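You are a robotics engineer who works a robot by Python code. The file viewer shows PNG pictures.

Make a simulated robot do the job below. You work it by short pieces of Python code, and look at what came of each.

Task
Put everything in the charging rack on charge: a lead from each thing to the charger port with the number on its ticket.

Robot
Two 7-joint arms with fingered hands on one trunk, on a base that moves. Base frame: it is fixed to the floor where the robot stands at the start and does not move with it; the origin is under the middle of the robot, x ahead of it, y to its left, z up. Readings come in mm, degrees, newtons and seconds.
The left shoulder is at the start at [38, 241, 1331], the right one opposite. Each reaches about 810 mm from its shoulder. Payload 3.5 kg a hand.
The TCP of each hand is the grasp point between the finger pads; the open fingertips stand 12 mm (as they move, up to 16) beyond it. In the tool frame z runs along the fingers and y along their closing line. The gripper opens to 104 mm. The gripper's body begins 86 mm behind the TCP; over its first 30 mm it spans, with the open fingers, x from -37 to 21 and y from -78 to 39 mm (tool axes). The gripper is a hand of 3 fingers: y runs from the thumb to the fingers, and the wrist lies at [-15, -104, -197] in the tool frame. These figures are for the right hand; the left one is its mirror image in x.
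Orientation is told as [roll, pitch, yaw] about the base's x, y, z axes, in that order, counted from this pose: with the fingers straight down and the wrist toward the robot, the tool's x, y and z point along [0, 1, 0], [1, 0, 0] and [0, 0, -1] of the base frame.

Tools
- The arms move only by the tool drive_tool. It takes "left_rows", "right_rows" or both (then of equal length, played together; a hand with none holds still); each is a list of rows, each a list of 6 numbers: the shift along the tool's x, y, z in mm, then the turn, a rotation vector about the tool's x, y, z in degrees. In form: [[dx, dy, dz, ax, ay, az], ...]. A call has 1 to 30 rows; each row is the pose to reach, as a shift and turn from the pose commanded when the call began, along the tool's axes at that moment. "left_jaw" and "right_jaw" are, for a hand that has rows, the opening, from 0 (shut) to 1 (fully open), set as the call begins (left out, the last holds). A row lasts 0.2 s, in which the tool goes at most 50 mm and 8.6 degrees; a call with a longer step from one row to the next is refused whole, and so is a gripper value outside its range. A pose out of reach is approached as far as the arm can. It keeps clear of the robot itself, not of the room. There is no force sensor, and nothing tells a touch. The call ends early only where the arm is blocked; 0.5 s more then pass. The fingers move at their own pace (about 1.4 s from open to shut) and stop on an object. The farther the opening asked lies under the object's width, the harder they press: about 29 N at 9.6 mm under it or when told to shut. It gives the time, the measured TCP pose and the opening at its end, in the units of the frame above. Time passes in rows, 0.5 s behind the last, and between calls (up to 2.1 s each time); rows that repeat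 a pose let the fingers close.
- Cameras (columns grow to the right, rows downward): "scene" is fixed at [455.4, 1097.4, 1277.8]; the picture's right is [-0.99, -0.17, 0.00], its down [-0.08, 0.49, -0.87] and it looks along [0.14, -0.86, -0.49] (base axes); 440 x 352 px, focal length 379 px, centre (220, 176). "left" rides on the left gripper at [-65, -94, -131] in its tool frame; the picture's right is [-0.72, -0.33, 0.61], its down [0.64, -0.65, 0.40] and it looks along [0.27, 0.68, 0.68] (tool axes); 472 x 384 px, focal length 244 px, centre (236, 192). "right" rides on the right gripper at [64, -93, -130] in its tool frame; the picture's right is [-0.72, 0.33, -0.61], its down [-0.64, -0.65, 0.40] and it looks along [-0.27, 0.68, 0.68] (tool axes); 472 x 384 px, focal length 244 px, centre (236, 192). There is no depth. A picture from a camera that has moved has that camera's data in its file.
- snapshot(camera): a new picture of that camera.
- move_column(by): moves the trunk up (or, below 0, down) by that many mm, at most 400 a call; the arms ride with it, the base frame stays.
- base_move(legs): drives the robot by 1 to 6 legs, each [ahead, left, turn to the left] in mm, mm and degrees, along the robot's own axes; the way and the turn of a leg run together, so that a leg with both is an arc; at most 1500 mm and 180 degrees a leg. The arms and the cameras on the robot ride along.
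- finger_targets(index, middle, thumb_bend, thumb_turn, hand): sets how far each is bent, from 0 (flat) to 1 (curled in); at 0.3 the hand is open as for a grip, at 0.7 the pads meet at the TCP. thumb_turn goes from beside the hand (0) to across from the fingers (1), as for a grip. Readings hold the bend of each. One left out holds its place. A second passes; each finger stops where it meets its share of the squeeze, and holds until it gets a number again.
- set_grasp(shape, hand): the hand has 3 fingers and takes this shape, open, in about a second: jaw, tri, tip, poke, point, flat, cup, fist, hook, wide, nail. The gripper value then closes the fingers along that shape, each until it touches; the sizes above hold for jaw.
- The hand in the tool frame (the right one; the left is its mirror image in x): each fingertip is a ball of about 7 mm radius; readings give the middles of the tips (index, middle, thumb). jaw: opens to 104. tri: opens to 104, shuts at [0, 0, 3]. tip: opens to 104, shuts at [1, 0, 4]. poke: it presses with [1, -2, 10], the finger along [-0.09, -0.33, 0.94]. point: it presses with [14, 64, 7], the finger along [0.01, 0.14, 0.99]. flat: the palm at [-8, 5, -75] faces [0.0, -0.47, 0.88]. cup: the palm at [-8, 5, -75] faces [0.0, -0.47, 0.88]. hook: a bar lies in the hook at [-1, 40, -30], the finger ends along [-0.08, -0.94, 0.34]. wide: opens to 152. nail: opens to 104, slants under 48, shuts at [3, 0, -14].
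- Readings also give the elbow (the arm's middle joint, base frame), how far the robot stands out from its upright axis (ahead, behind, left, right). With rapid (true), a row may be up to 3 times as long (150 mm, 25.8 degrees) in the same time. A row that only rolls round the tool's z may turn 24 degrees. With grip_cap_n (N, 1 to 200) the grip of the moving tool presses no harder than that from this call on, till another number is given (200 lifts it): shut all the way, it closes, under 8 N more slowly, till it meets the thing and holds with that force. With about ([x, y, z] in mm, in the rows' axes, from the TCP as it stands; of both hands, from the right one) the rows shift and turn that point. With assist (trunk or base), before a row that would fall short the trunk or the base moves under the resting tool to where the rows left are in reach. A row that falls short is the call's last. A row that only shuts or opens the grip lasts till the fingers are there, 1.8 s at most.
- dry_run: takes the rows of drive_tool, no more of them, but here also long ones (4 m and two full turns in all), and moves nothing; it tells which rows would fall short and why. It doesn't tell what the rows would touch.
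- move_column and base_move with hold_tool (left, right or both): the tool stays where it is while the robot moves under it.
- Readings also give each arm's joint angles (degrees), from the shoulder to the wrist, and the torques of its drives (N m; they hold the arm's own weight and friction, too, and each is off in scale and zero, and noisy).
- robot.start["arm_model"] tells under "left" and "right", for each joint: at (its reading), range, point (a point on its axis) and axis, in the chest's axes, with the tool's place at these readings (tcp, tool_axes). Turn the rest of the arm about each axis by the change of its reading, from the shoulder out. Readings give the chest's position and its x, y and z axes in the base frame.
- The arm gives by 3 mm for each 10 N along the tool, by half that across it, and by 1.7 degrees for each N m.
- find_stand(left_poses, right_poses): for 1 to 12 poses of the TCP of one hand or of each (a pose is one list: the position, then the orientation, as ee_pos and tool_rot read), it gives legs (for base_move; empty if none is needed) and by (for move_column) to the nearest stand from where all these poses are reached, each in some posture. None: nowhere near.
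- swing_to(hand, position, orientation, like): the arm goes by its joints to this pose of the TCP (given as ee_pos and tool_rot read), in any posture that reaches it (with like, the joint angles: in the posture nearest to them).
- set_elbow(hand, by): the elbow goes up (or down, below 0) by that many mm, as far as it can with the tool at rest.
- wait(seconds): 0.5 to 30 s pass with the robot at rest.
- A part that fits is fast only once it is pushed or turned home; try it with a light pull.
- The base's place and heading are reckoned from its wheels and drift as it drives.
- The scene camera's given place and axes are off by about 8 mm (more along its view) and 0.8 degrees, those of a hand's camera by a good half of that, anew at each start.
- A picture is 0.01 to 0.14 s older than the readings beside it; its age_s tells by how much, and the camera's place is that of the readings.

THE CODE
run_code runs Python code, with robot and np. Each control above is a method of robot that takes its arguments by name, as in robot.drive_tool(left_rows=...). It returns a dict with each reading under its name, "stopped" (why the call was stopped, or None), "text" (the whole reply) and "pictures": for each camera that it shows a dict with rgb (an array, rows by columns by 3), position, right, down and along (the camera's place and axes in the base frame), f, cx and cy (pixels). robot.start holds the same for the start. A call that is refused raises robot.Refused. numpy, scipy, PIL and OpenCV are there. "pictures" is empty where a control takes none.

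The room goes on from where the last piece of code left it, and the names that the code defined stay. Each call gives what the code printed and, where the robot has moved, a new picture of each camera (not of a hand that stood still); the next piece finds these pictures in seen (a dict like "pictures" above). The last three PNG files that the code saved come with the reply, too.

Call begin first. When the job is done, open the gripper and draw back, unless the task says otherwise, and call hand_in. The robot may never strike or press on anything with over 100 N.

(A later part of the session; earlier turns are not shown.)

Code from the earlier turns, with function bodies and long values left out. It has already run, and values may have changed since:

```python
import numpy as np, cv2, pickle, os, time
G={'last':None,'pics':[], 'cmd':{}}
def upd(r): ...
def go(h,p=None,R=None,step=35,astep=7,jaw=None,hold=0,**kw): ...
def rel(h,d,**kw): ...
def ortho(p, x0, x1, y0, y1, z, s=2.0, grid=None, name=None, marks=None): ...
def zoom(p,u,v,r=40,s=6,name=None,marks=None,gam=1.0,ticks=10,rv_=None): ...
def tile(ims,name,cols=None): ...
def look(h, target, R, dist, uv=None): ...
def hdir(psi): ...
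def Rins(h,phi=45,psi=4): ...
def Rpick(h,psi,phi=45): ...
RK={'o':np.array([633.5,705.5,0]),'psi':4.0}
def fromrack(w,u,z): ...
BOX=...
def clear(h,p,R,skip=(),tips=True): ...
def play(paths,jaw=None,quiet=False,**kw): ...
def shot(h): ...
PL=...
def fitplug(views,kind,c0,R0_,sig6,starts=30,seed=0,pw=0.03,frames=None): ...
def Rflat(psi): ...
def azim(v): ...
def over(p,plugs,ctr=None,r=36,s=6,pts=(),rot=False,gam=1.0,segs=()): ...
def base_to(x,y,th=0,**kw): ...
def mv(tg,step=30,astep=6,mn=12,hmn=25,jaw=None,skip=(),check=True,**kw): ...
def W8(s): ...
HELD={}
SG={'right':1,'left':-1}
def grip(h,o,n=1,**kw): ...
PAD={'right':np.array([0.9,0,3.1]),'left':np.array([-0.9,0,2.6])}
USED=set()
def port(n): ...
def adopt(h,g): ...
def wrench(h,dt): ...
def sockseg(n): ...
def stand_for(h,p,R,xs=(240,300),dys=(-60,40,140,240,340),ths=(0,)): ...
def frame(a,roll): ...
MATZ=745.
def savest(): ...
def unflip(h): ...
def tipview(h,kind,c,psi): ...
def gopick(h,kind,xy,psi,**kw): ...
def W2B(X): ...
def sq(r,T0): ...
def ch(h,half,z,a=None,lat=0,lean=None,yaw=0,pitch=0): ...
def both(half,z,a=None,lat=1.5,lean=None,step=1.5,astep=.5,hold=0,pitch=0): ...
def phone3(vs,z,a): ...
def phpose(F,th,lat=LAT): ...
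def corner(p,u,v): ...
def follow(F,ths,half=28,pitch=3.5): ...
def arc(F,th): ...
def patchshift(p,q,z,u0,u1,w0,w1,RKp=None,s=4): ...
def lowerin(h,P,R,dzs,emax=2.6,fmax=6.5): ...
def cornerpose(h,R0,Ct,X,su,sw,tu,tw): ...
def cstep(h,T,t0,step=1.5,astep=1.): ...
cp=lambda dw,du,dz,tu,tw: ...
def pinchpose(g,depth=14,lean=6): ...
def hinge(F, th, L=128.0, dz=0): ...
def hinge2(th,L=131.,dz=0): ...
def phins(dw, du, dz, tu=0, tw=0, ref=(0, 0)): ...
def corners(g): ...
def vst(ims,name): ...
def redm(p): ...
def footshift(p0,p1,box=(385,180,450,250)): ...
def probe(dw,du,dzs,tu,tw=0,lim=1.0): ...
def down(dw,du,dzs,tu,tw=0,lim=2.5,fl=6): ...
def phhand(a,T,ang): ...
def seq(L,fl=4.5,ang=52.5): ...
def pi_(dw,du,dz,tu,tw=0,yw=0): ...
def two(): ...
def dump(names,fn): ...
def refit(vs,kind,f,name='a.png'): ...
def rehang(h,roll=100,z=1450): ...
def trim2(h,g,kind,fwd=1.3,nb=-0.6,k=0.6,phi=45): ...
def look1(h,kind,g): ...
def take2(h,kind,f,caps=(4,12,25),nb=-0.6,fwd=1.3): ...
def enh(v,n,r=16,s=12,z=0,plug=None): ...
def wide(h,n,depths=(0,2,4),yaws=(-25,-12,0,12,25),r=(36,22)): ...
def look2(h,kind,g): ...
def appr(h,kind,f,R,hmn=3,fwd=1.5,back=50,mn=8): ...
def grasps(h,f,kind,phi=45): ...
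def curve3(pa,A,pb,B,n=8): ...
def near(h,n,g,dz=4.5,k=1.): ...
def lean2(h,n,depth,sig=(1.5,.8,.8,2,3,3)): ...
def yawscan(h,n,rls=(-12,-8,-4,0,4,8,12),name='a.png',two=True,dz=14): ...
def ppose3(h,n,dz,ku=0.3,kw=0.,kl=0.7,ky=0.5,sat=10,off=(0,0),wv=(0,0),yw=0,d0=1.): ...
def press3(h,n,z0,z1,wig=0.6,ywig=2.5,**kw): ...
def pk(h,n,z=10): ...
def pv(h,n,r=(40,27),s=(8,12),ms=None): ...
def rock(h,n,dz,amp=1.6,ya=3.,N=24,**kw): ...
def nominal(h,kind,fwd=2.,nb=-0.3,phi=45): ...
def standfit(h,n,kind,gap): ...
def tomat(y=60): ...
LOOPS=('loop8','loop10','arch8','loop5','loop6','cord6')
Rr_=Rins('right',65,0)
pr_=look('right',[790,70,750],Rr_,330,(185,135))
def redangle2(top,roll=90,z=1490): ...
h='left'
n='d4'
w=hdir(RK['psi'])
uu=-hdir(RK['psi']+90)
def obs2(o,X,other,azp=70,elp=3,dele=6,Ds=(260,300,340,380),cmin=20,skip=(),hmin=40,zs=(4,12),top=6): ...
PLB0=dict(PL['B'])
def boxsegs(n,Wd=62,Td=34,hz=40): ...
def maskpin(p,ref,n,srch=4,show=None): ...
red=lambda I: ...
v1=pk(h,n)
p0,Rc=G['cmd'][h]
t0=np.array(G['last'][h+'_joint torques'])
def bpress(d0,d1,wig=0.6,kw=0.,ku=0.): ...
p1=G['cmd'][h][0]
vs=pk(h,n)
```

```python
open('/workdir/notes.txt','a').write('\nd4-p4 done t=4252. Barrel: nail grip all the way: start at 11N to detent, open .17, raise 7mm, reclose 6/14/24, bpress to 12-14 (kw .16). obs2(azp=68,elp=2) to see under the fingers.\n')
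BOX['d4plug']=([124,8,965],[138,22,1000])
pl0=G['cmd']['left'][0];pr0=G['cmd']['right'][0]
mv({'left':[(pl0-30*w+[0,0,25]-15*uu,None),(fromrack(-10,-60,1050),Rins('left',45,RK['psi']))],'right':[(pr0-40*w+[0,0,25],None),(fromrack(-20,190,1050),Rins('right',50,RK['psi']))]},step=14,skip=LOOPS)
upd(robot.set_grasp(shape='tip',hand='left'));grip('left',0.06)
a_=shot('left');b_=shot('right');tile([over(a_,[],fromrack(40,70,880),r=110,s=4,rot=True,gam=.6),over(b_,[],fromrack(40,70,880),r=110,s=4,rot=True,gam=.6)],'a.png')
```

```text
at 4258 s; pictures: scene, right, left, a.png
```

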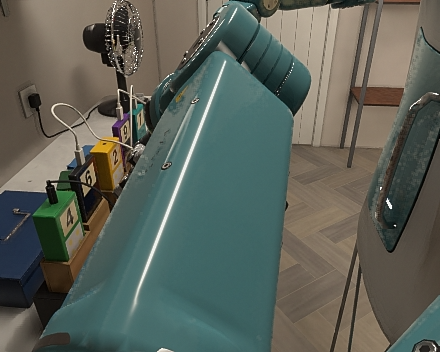

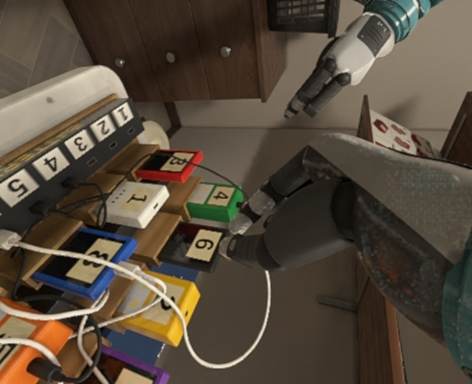

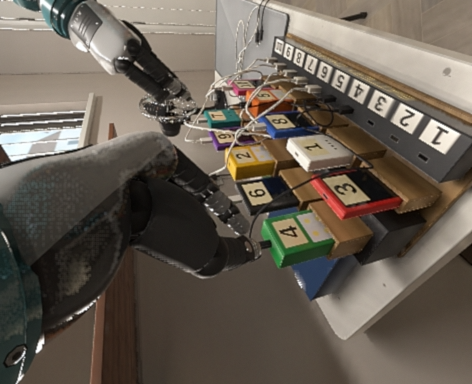

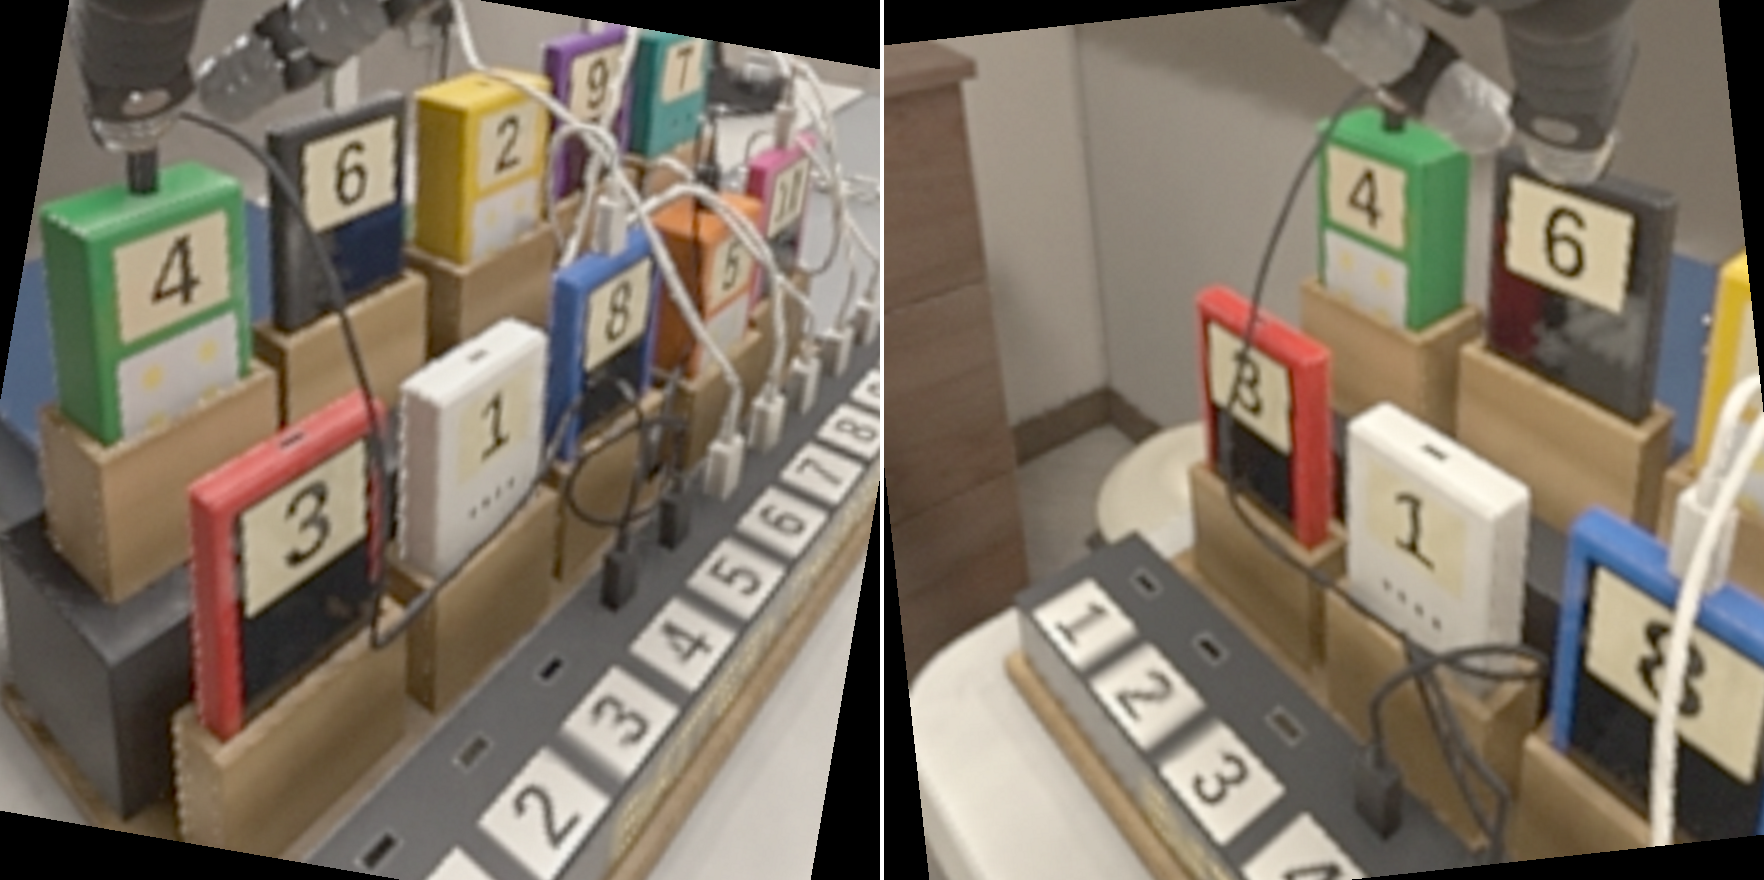

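```python
tile([zoom(a_,315,175,85,5,ticks=10,gam=.6),zoom(b_,160,195,95,5,ticks=10,gam=.6)],'a.png')
```

```text
at 4258 s; pictures: a.png
```

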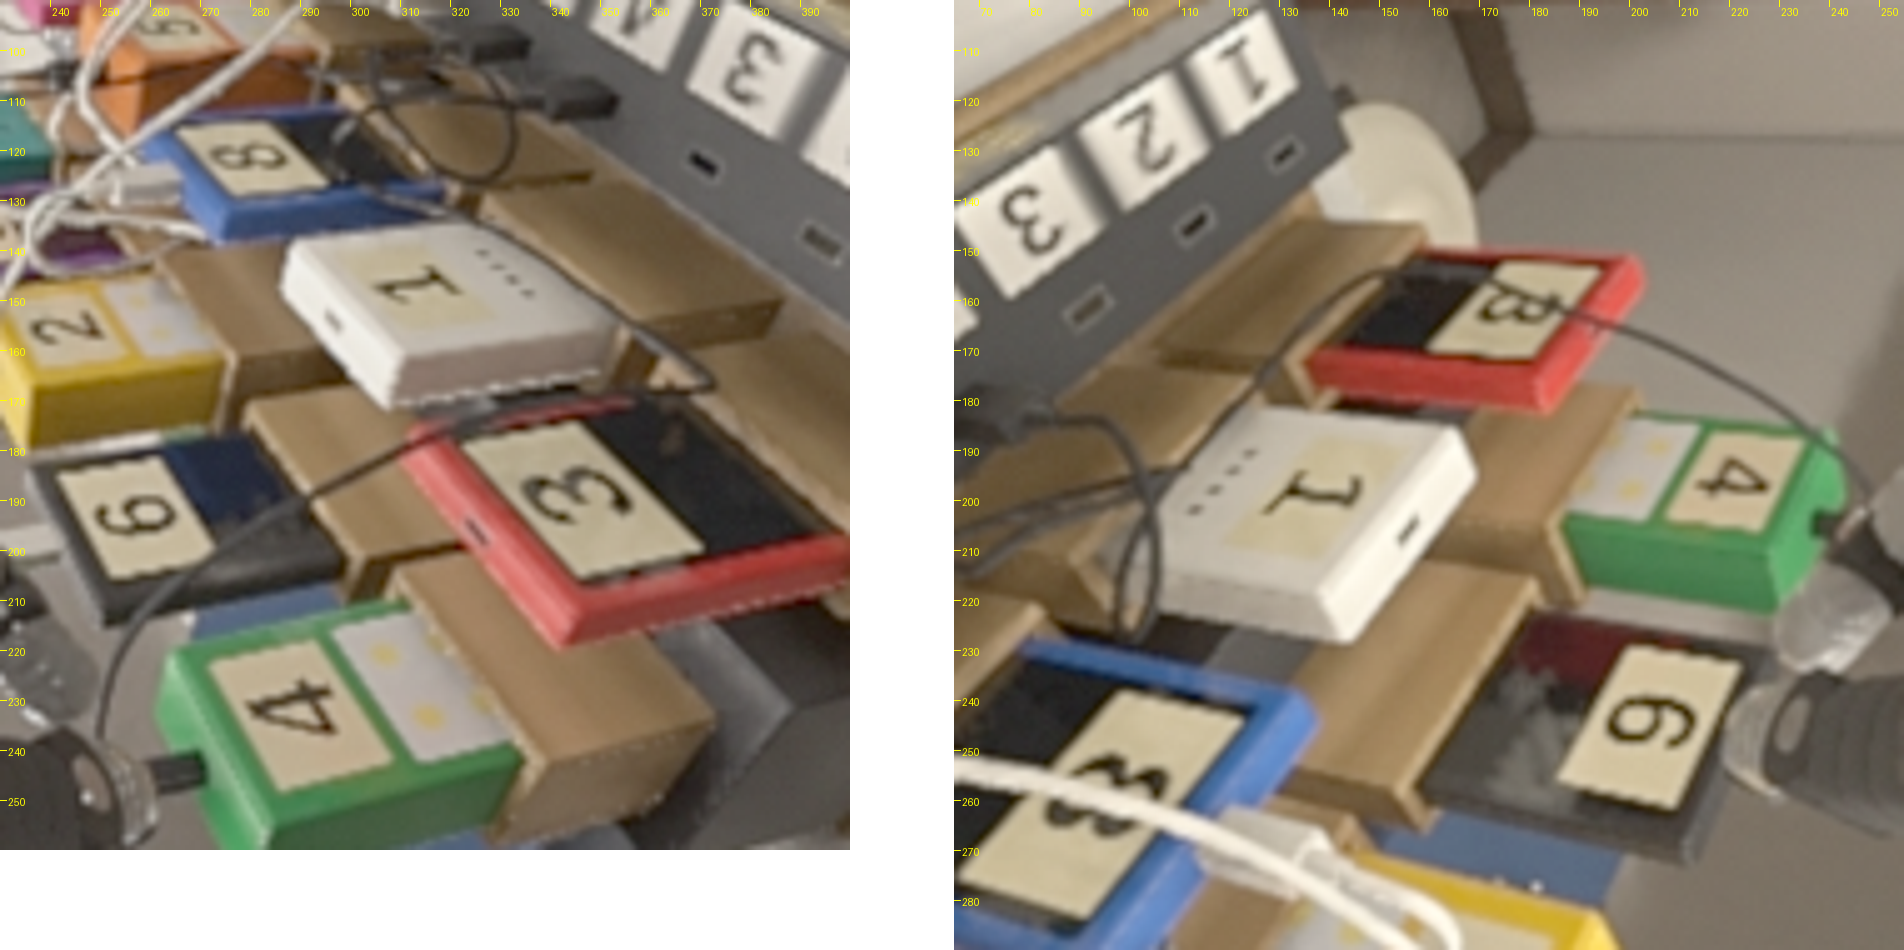

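```python
A=[(251,230),(256,213),(270,201),(290,190),(310,179),(330,172.5),(355,168.5),(372,167),(362,157),(345,145),(330,137),(315,131),(302,128)]
B=[(247,194),(238,186),(222,176),(205,168),(190,162.5),(175,157),(162,154),(152,154),(143,158),(133,168),(124,179),(113,192),(105,200),(99,213),(98,222),(100,228)]
curve3(a_,A,b_,B)
```

```text
(251, 230) []
(256, 213) [[81.0, 31.0, 989.0]]
(270, 201) [[64.0, 32.0, 970.0]]
(290, 190) [[50.0, 31.0, 946.0]]
(310, 179) [[37.0, 32.0, 920.0]]
(330, 172.5) [[30.0, 30.0, 893.0]]
(355, 168.5) [[26.0, 26.0, 859.0], [110.0, 113.0, 746.0]]
(372, 167) [[31.0, 29.0, 826.0], [50.0, 48.0, 798.0]]
(362, 157) [[28.0, 48.0, 829.0]]
(345, 145) [[10.0, 56.0, 859.0], [31.0, 85.0, 827.0]]
(330, 137) [[-0.0, 64.0, 883.0], [45.0, 131.0, 817.0]]
(315, 131) [[-7.0, 72.0, 902.0], [46.0, 156.0, 831.0]]
(302, 128) [[-9.0, 79.0, 918.0], [44.0, 169.0, 849.0]]
at 4258 s; pictures: none, as the robot has not moved
```

```python
BOX['cord4']=([24,24,820],[85,36,992]);LOOPS=LOOPS+('cord4',)
PL['B']=dict(PLB0)
tomat(-60)
print(G['last']['robot x, y, heading'],G['last']['chest position'])
for q in ('left','right'): unflip(q)
Rr_=Rins('right',55,0)
pr_=look('right',[840,40,750],Rr_,250,(185,150));print(pr_,clear('right',pr_,Rr_))
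mv({'right':[(pr_+[0,0,80],Rr_),(pr_,Rr_)]},step=20)
W8(.5);v1=shot('right');ortho(v1,620,960,-100,180,750,3.2,20,'a.png')
```

```text
Traceback (most recent call last):
  File "code609", line 3, in <module>
    tomat(-60)
    ~~~~~^^^^^
  File "code504", line 3, in tomat
    mv({k:[(G['cmd'][k][0]+[-15,0,max(0,1080-G['cmd'][k][0][2])*.5],None),park(k,1130)] for k in ('left','right')},step=20,skip=LOOPS)
    ~~^^^^^^^^^^^^^^^^^^^^^^^^^^^^^^^^^^^^^^^^^^^^^^^^^^^^^^^^^^^^^^^^^^^^^^^^^^^^^^^^^^^^^^^^^^^^^^^^^^^^^^^^^^^^^^^^^^^^^^^^^^^^^^^^
Exception: dry: left hand would fall short: row 1, 2, 3, 4, 5, 6 (row 1: joint 4 at its end (1 is at the shoulder); short by 11.0 mm and 0.0 degrees; another posture of the arm reaches the last pose; with assist the robot looks for a place from which the rows are in reach)
at 4258 s; pictures: scene
```

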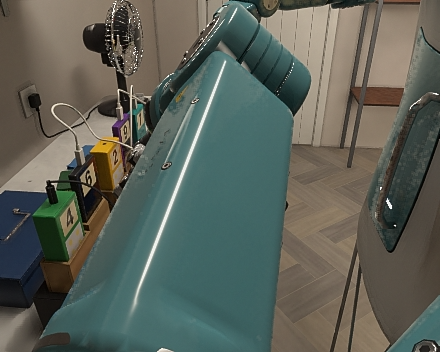

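```python
base_to(80,700,hold_tool='both')
tomat(-60)
print(G['last']['robot x, y, heading'],G['last']['chest position'])
for q in ('left','right'): unflip(q)
Rr_=Rins('right',55,0)
pr_=look('right',[840,40,750],Rr_,250,(185,150));print(pr_,clear('right',pr_,Rr_))
mv({'right':[(pr_+[0,0,80],Rr_),(pr_,Rr_)]},step=20)
W8(.5);v1=shot('right');ortho(v1,620,960,-100,180,750,3.2,20,'a.png')
```

```text
[189.7, -55.5, 0.1] [230.6, -57.6, 1220.2]
[863.53 -42.25 825.43] (64.0, 'table', 11)
at 4275 s; pictures: scene, right, left, a.png
```

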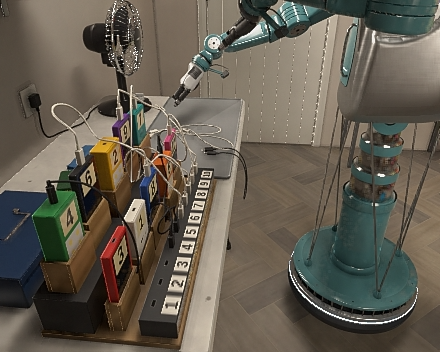

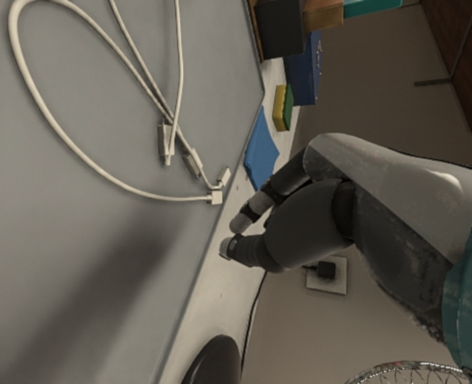

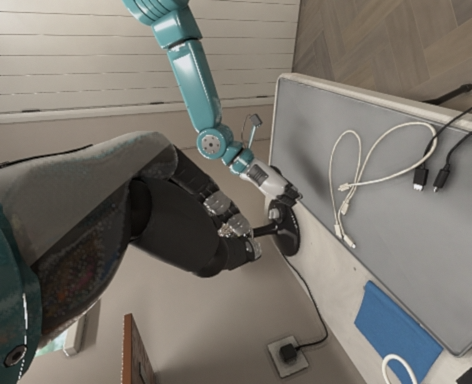

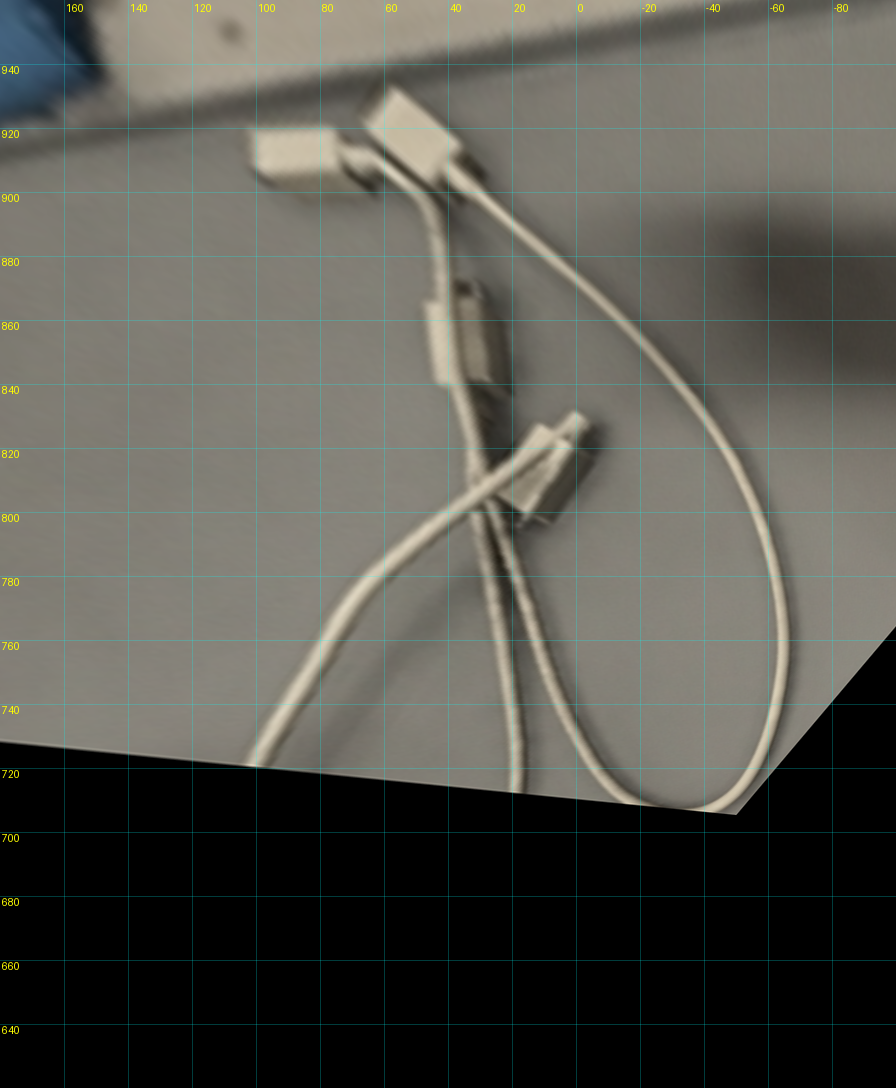

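```python
Rr2=Rins('right',55,-35)
p2=look('right',[815,15,750],Rr2,215,(180,175));print(p2,clear('right',p2,Rr2))
mv({'right':[(pr_+[0,0,30],Rr_),(p2+[0,0,20],Rr2),(p2,Rr2)]},step=20);W8(.5);v2=shot('right')
tile([over(v,[],np.array([825,20,750.]),r=50,s=9,rot=True,gam=.8) for v in (v1,v2)],'a.png')
```

```text
[808.26 -33.33 809.16] (47.7, 'table', 11)
at 4278 s; pictures: scene, right, a.png
```

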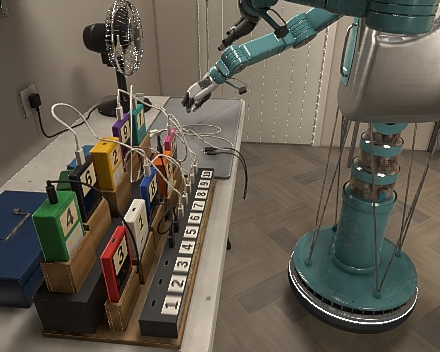

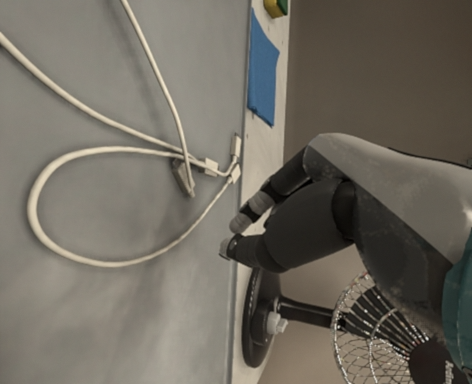

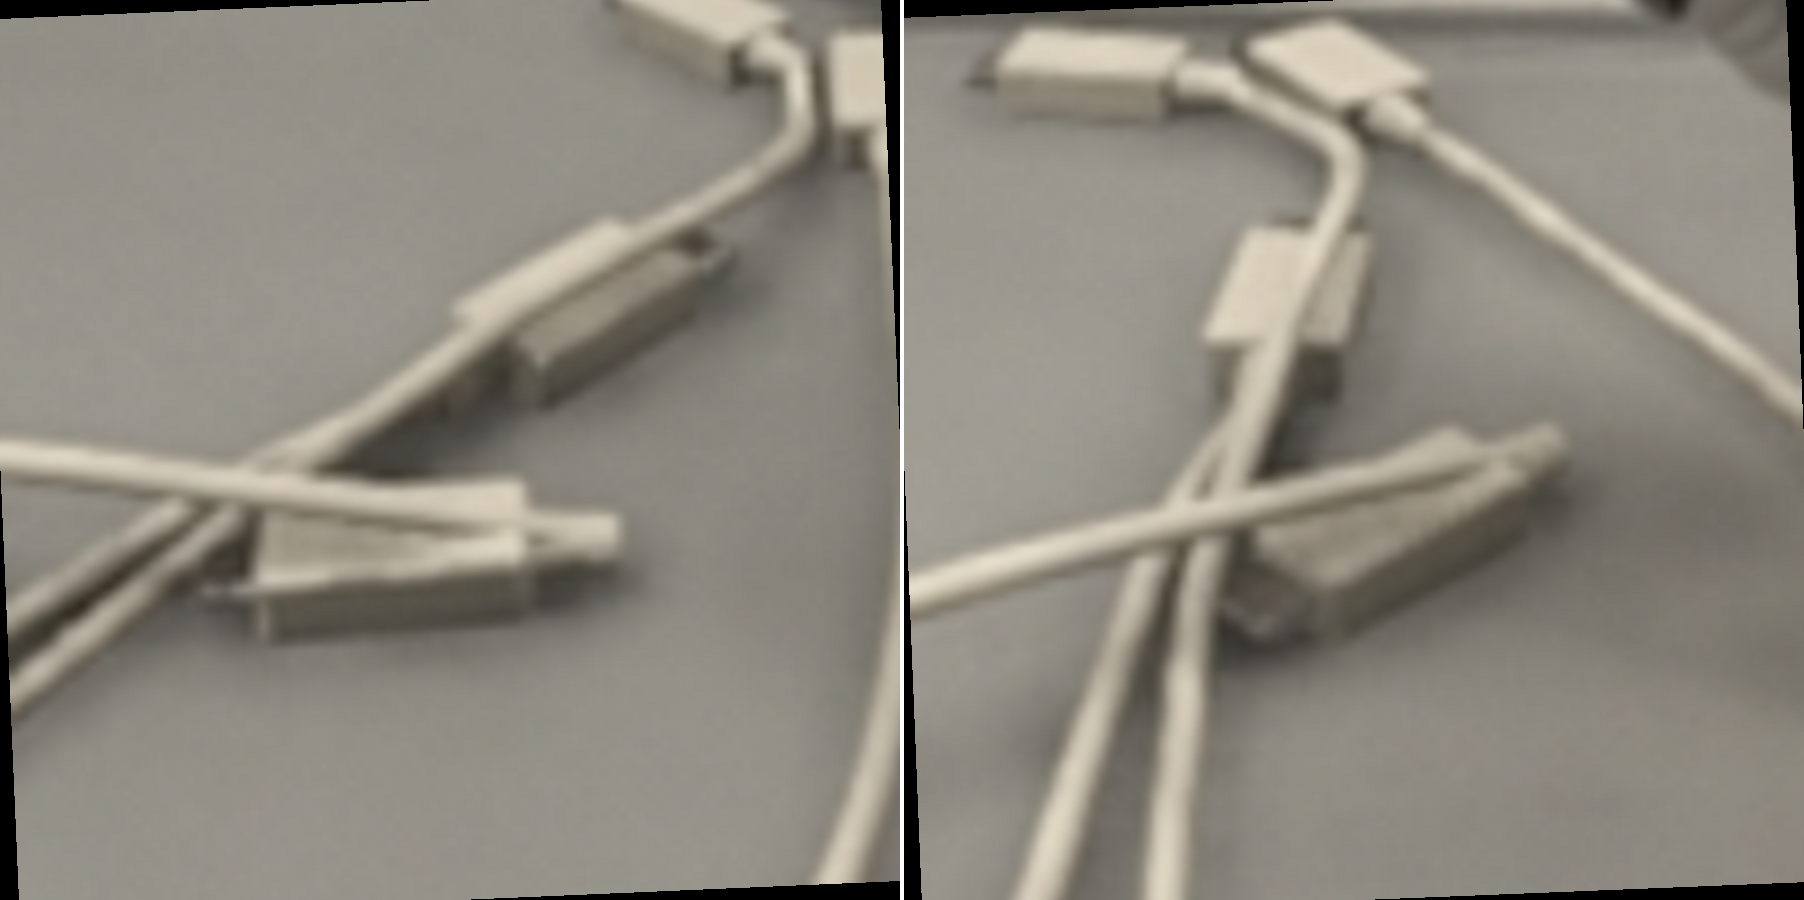

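```python
h='right';o='left';kind='C'
mv({'right':(G['cmd']['right'][0]+[-60,0,180],None)},step=25)
gopick(h,kind,(900,88),90)
print(G['last']['robot x, y, heading'])
f,v=tipview(h,kind,(911,88),90)
tile([over(v,[(kind,f[0],f[1])],r=60,s=6,gam=.8)],'a.png');ortho(v,840,960,10,140,750,6,10,'b.png')
```

```text
stand (27, (300, np.float64(128.0), 0), array([  73,    4, -109,   52,   39,  -46,   82]))
[301.6, 127.7, 0.1]
plug [910.85  85.41 748.8 ] 93.2 2.46
at 4288 s; pictures: scene, right, left, a.png, b.png
```

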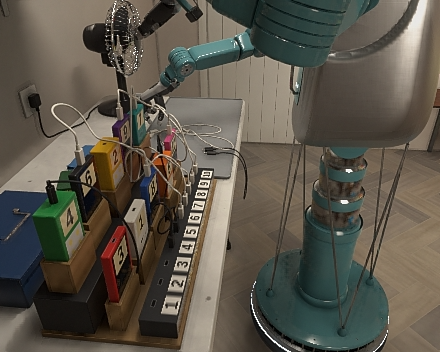

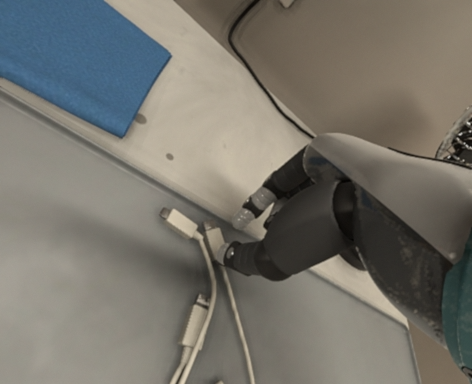

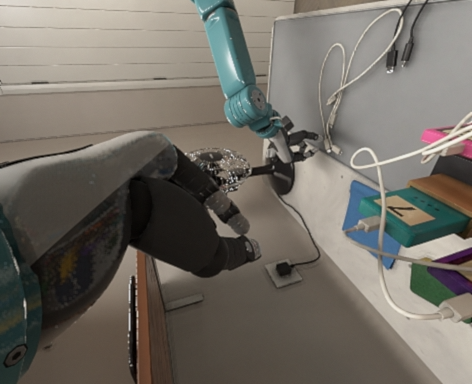

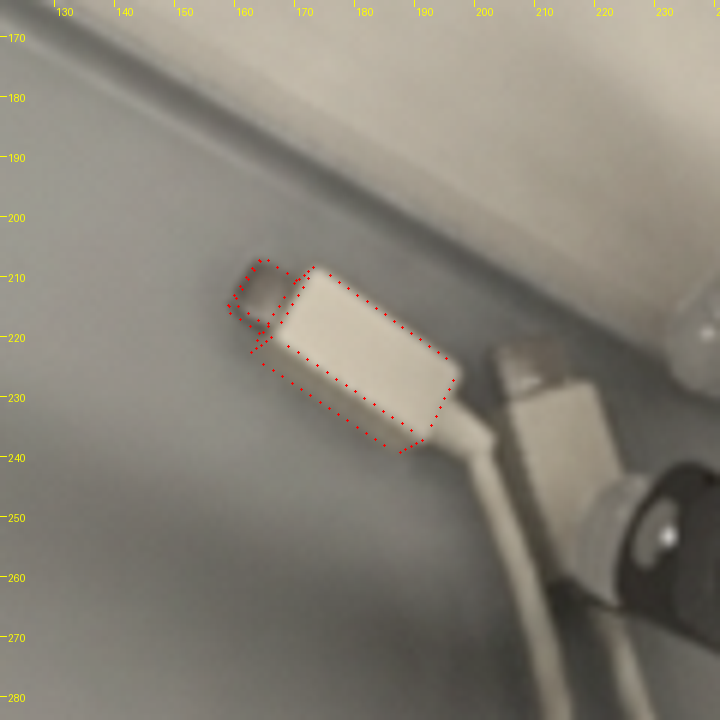

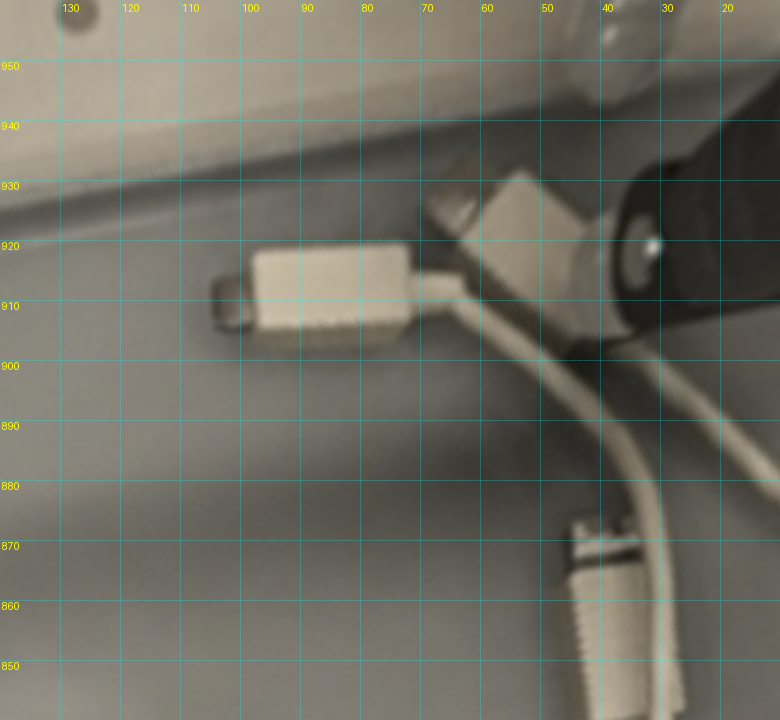

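```python
Rq=Rpick('right',90,0)
pq=look('right',[670,115,750],Rq,220,(150,200));print(pq,clear('right',pq,Rq))
mv({'right':[(G['cmd']['right'][0]+[0,0,50],None),(pq+[0,0,20],Rq),(pq,Rq)]},step=20);W8(.5);v3=shot('right')
vl=shot('left')
tile([over(v3,[],np.array([665,115,750.]),r=70,s=6,rot=True,gam=.7),over(vl,[],np.array([665,115,750.]),r=40,s=10,rot=True,gam=.7)],'a.png')
```

```text
[649.86  58.04 808.55] (46.9, 'table', 11)
at 4293 s; pictures: scene, right, a.png
```

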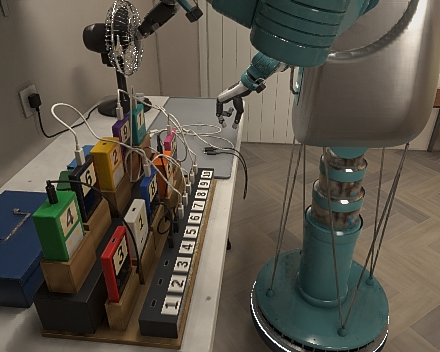

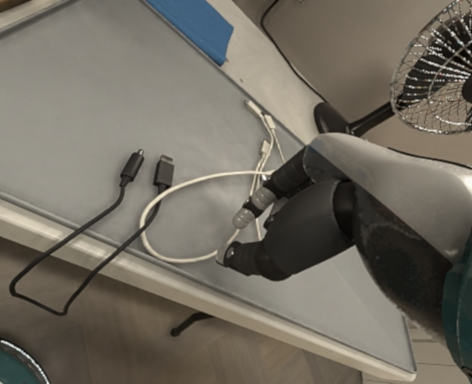

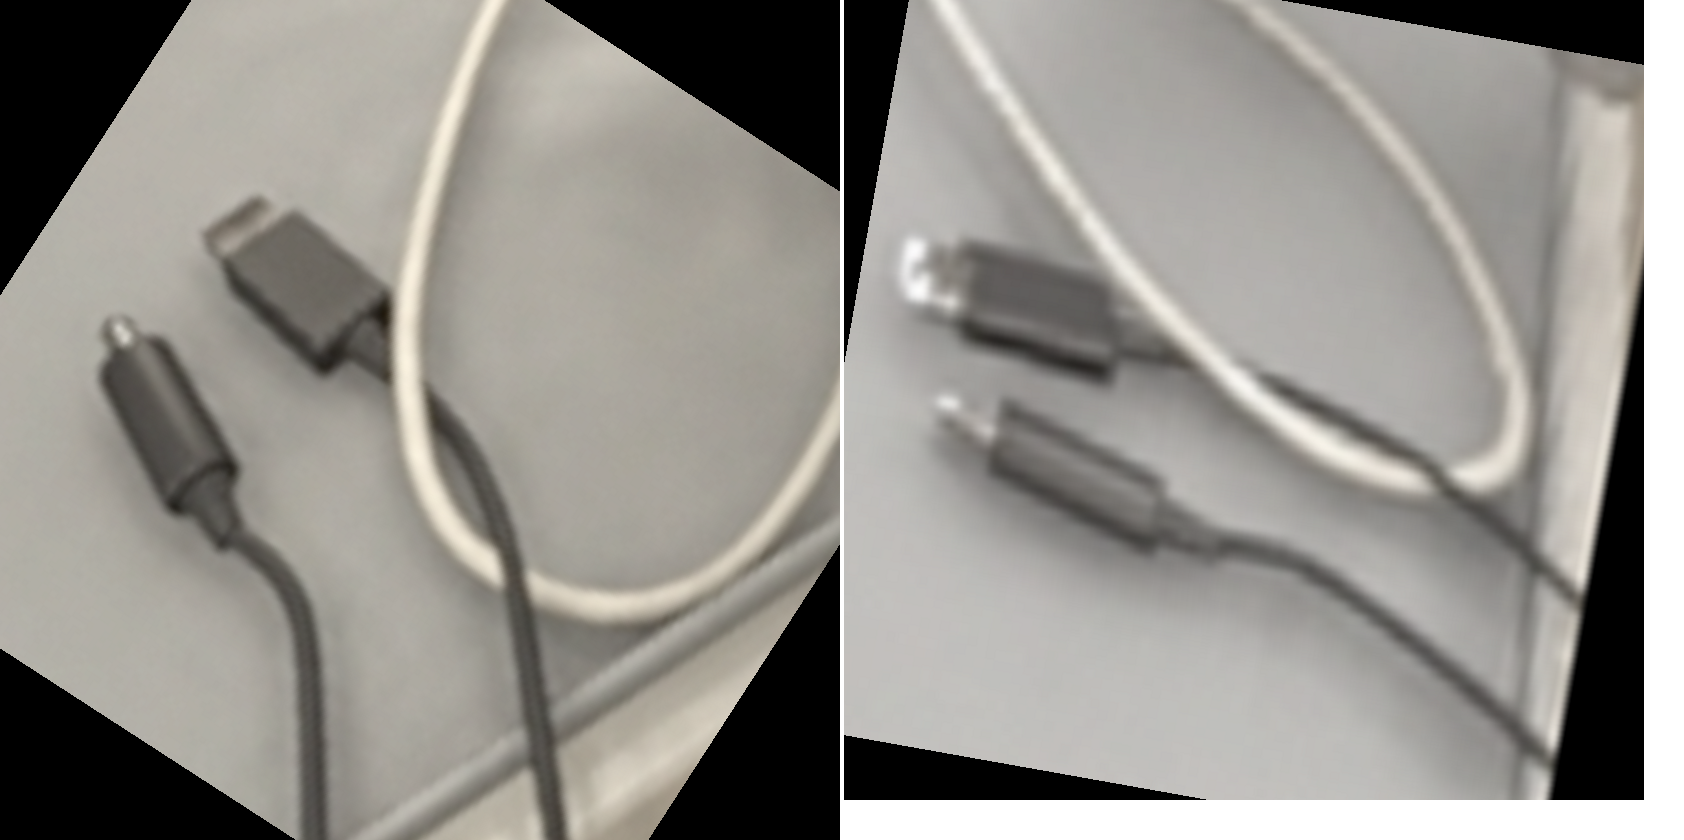

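```python
h='right';o='left';kind='B'
c=np.array([685,153,750.])
f0=fitplug([v3],'B',np.array([684,151,750.25]),Rflat(12),[4,4,0,0,0,8],40);print(f0[0],azim(f0[1][:,0]),f0[2])
over(v3,[('B',f0[0],f0[1])],r=40,s=8,gam=.7).save('a.png')
psi=azim(f0[1][:,0])
for phi in (0,25):
    R=Rpick(h,psi,phi);print(phi,clear(h,f0[0]+[0,0,10],R,('table',)),clear(h,f0[0]+[0,0,110],R,('table',)))
    b=stand_for(h,f0[0],R,xs=(180,240),dys=(40,140,240,340))
print(BOX['loop10'],[fromrack(w_,u_,0) for w_ in BOX['loop10'][0][:1]+BOX['loop10'][1][:1] for u_ in (BOX['loop10'][1][1],)])
```

```text
[678.73 149.36 750.25] 13.270886422455387 3.83
0 (3.8, 'loop10', 8) (26.9, 'loop10', 8)
stand (18, (180, np.float64(489.3596214620676), 0), array([ 36,  29, -44,  80,   5, -97, 107]))
25 (35.9, 'loop10', 9) (36.1, 'loop10', 9)
stand (23, (180, np.float64(289.3596214620676), 0), array([ 24,   4, -43,  84, -29, -92, 126]))
([0, 360, 790], [90, 458, 1000]) [array([665.63, 300.21,   0.32]), array([754.05, 316.98,   0.32])]
at 4293 s; pictures: a.png
```

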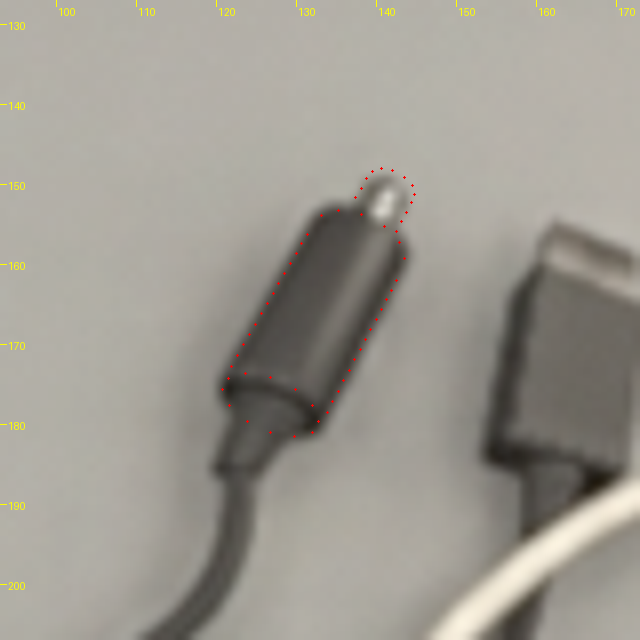

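```python
lib33='''
def viewP(h,kind,c,psi,phi,shape):
    c=np.array([c[0],c[1],MATZ+PL[kind]['T']/2]);R=Rpick(h,psi,phi);nail=shape=='nail'
    if G['last'][h+'_shape']!=shape: upd(robot.set_grasp(shape=shape,hand=h))
    pre=[(c+[0,0,110]-30*hdir(psi),R)] if G['cmd'][h][0][2]>MATZ+130 else []
    mv({h:pre+[(c+[0,0,28 if nail else 40]-(25 if nail else 30)*hdir(psi),R)]},jaw={h:(PL[kind]['W']+(10 if nail else 6))/104},mn=5,grip_cap_n=200,step=20);v=shot(h)
    f=fitplug([v],kind,c,Rflat(psi),[3,3,0,0,0,6],40);print('plug',f[0],round(azim(f[1][:,0]),1),f[2]);return f,v
def spreadP(h,kind,f,phi,side=0.,op=0.6,back=0.):
    psi=azim(f[1][:,0]);R=Rpick(h,psi,phi);c=f[0]+side*f[1][:,1]-back*f[1][:,0];c[2]=MATZ+9;c=c-R@PAD[h]
    mv({h:(c+[0,0,20],R)},mn=-20,step=10);G['contact'][h]=True;r=go(h,c,R,step=3);print('err',(G['meas'][h][0]-G['cmd'][h][0]).round(1));v=shot(h)
    for o in np.arange(0.3,op+.01,0.1): grip(h,o)
    v2=shot(h);rel(h,[0,0,40],step=10);G['contact'][h]=False;return v,v2
def nailcloseP(h,kind,f,phi,cap=5,side=0.,back=0.,cap2=11):
    psi=azim(f[1][:,0]);R=Rpick(h,psi,phi);c=f[0]-back*f[1][:,0]+side*f[1][:,1];c[2]=MATZ+7.3;tg=c-R@np.array([SG[h]*2.5,-.5,-14.3])
    mv({h:(tg+[0,0,20],R)},mn=-20,step=10);go(h,tg+[0,0,4],R,step=4)
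    G['contact'][h]=True;t0=np.array(G['last'][h+'_joint torques'])
    for dz in (-1,-2.3,-3.6,-4.9):
        r=go(h,tg+[0,0,dz],R,step=1.5);F=wrench(h,np.array(r[h+'_joint torques'])-t0)
        if F[2]>3.5 or (G['meas'][h][0]-G['cmd'][h][0])[2]>2: break
    print('touch',dz,'err',(G['meas'][h][0]-G['cmd'][h][0]).round(1),'F',F.round(0));v0=shot(h)
    r=grip(h,0.0,grip_cap_n=cap);r=rel(h,[0,0,32-dz],step=8);G['contact'][h]=False;grip(h,0.0,grip_cap_n=cap2);v=shot(h)
    g=fitplug([v],kind,f[0]+[0,0,31],f[1],[1.5,.6,2,6*(kind!='B'),5,5],20);T=v['T'];HELD[h]=(kind,T[1].T@(g[0]-T[0]),T[1].T@g[1])
    print('in hand',HELD[h][1].round(1),HELD[h][2][:,0].round(2),g[2],G['last'][h+'_fingertips'][0::2])
    return [over(v0,[(kind,f[0],f[1])],r=32,s=6,gam=.7),over(v,[(kind,g[0],g[1])],r=32,s=6,gam=.7)]
'''
open('/workdir/lib33.py','w').write(lib33);exec(lib33)
PH_=28;R=Rpick(h,psi,PH_);b=stand_for(h,f0[0],R,xs=(150,180,210),dys=(100,140,200,260))
mv({'right':(G['cmd']['right'][0]+[0,0,150],None)},step=25)
base_to(b[0],160,hold_tool='right')
print(G['cmd']['left'][0],G['cmd']['right'][0],np.round(G['last']['right_joint angles']))
```

```text
stand (24, (210, np.float64(289.3596214620676), 0), array([ 16,   5, -42,  91, -35, -91, 126]))
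[ 652.1  420.6 1128.5] [651.6  56.2 958.2] [ 71.  35. -76. 128.  35. -98.  82.]
at 4297 s; pictures: scene, right, left
```

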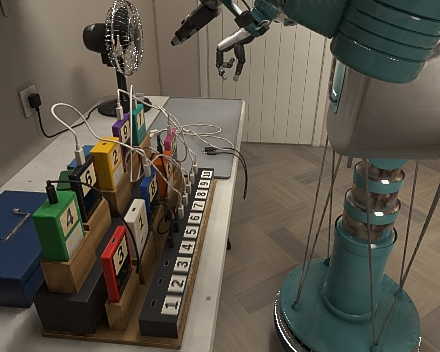

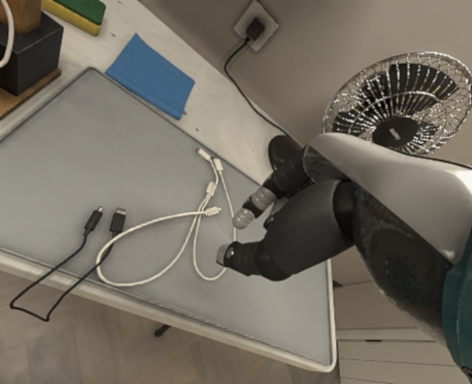

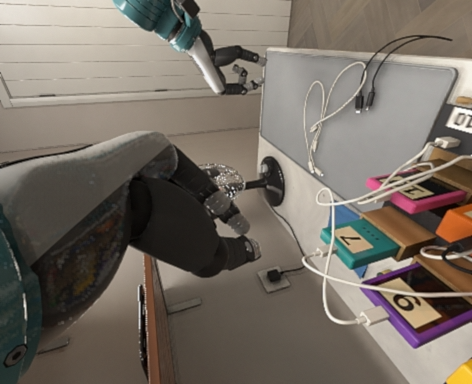

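```python
base_to(210,290,hold_tool='right')
mv({h:(np.array([660,110,950.]),R)},step=20)
f,v=viewP(h,kind,f0[0],psi,PH_,'tip')
tile([over(v,[(kind,f[0],f[1])],r=60,s=6,gam=.55)],'a.png');ortho(v,630,750,80,200,750,6,10,'b.png');print(np.round(G['last']['right_joint angles']))
```

```text
plug [680.45 151.18 750.25] 13.7 3.28
[  6.   0. -35. 106. -45. -93. 114.]
at 4307 s; pictures: scene, right, left, a.png, b.png
```

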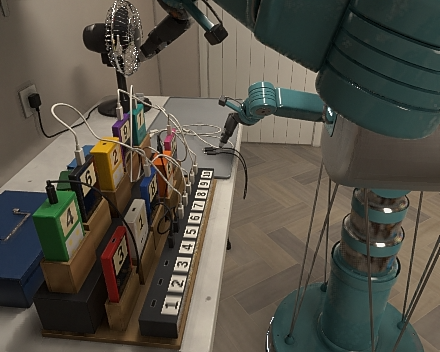

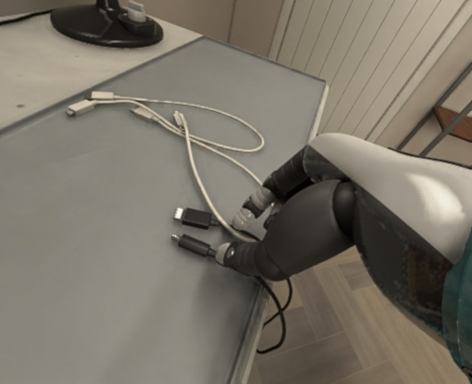

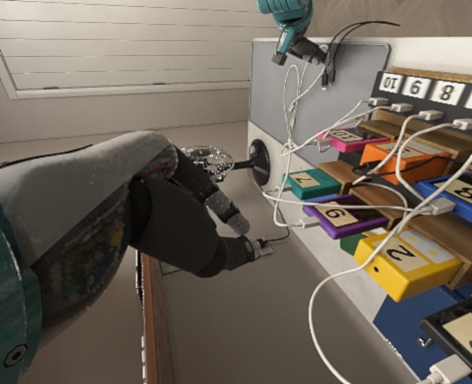

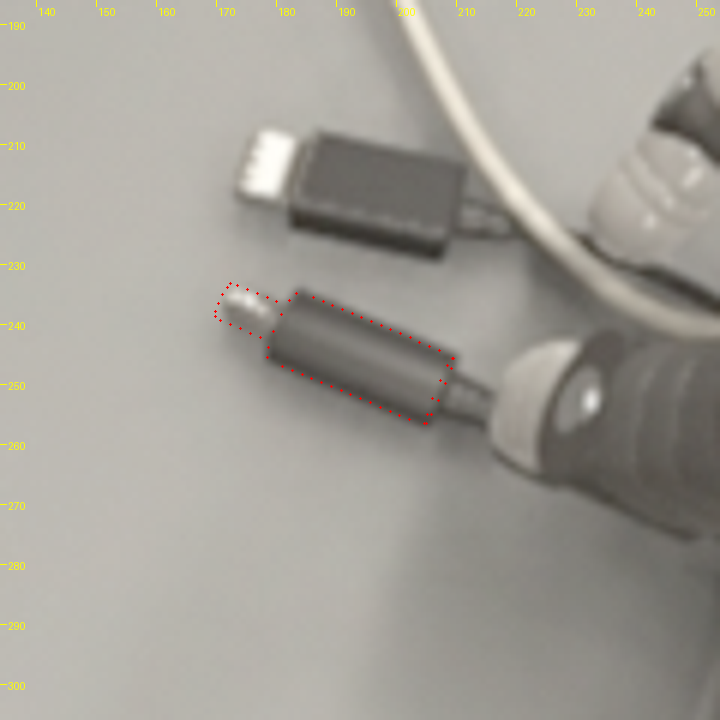

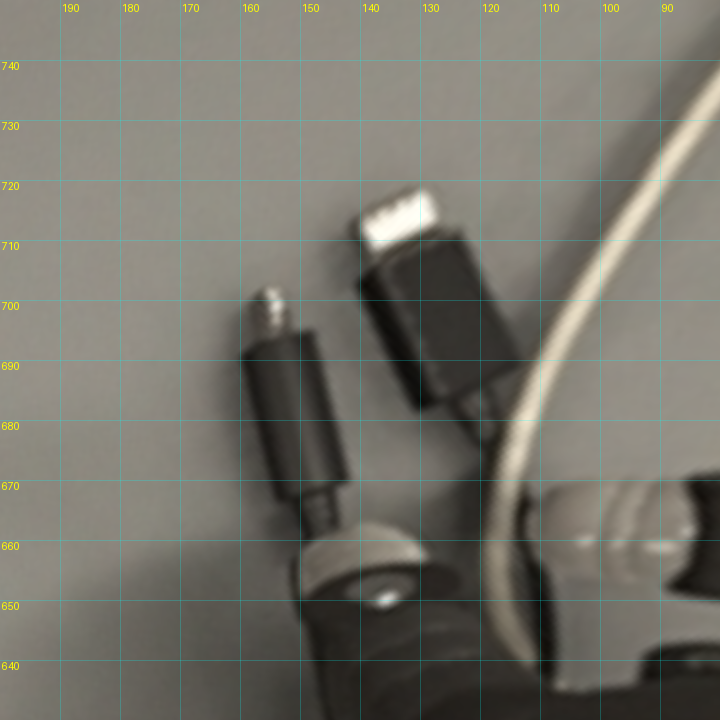

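```python
psi=azim(f[1][:,0]);R=Rpick(h,psi,PH_);c=f[0]-6*f[1][:,0];c[2]=MATZ+9;c=c-R@PAD[h]
mv({h:(c+[0,0,20],R)},mn=-20,step=10);G['contact'][h]=True;r=go(h,c,R,step=3);print('err',(G['meas'][h][0]-G['cmd'][h][0]).round(1))
v1=shot(h)
grip(h,0.24);go(h,c+9*f[1][:,0],R,step=2)
for op in (0.34,0.44,0.54): grip(h,op)
v2=shot(h)
rel(h,[0,0,40],step=10);G['contact'][h]=False
f,v=viewP(h,kind,f[0],psi,PH_,'nail')
tile([over(x,[(kind,f[0],f[1])],r=60,s=4,gam=.55) for x in (v1,v2,v)],'a.png')
```

```text
err [ 1.6 -0.9  1. ]
plug [680.97 148.67 750.25] 16.3 3.31
at 4317 s; pictures: scene, right, a.png
```

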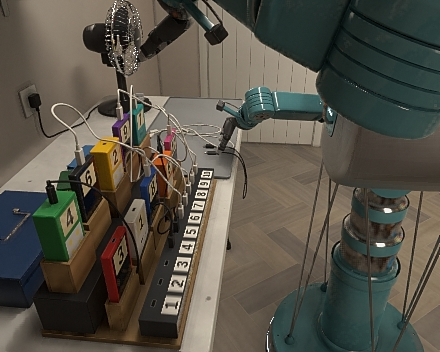

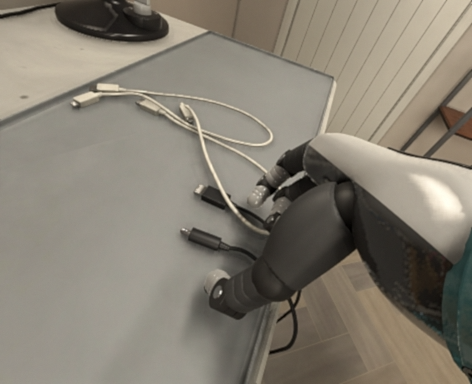

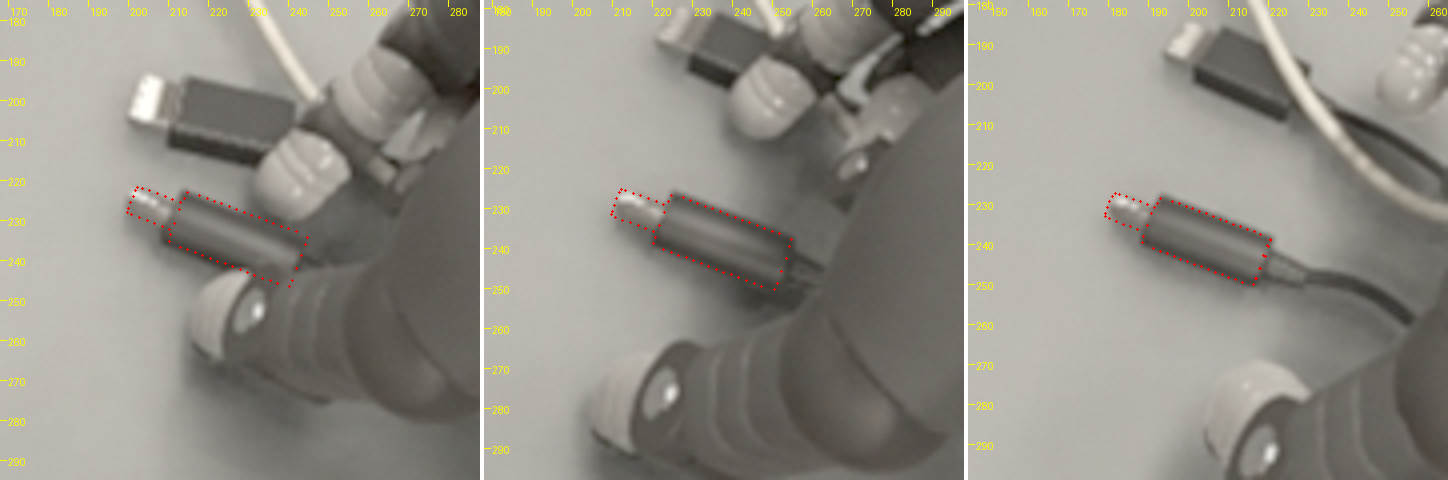

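```python
grip(h,0.2);v=shot(h);f=fitplug([v],kind,f[0],f[1],[2,2,0,0,0,4],20);print(f[0],azim(f[1][:,0]),f[2])
ims=nailcloseP(h,kind,f,PH_,back=2.5);tile(ims,'a.png');tB=G['last']['time']
```

```text
[680.86 148.53 750.25] 16.09142384209333 3.32
touch -2.3 err [-0.1 -0.3  1.5] F [-1.  2.  4.]
in hand [ 2.5 -0.9 -9.8] [ 0.86 -0.07  0.51] 2.59 [[4.1, 9.5, -12.9], [3.1, -13.2, -14.6]]
at 4326 s; pictures: scene, right, a.png
```

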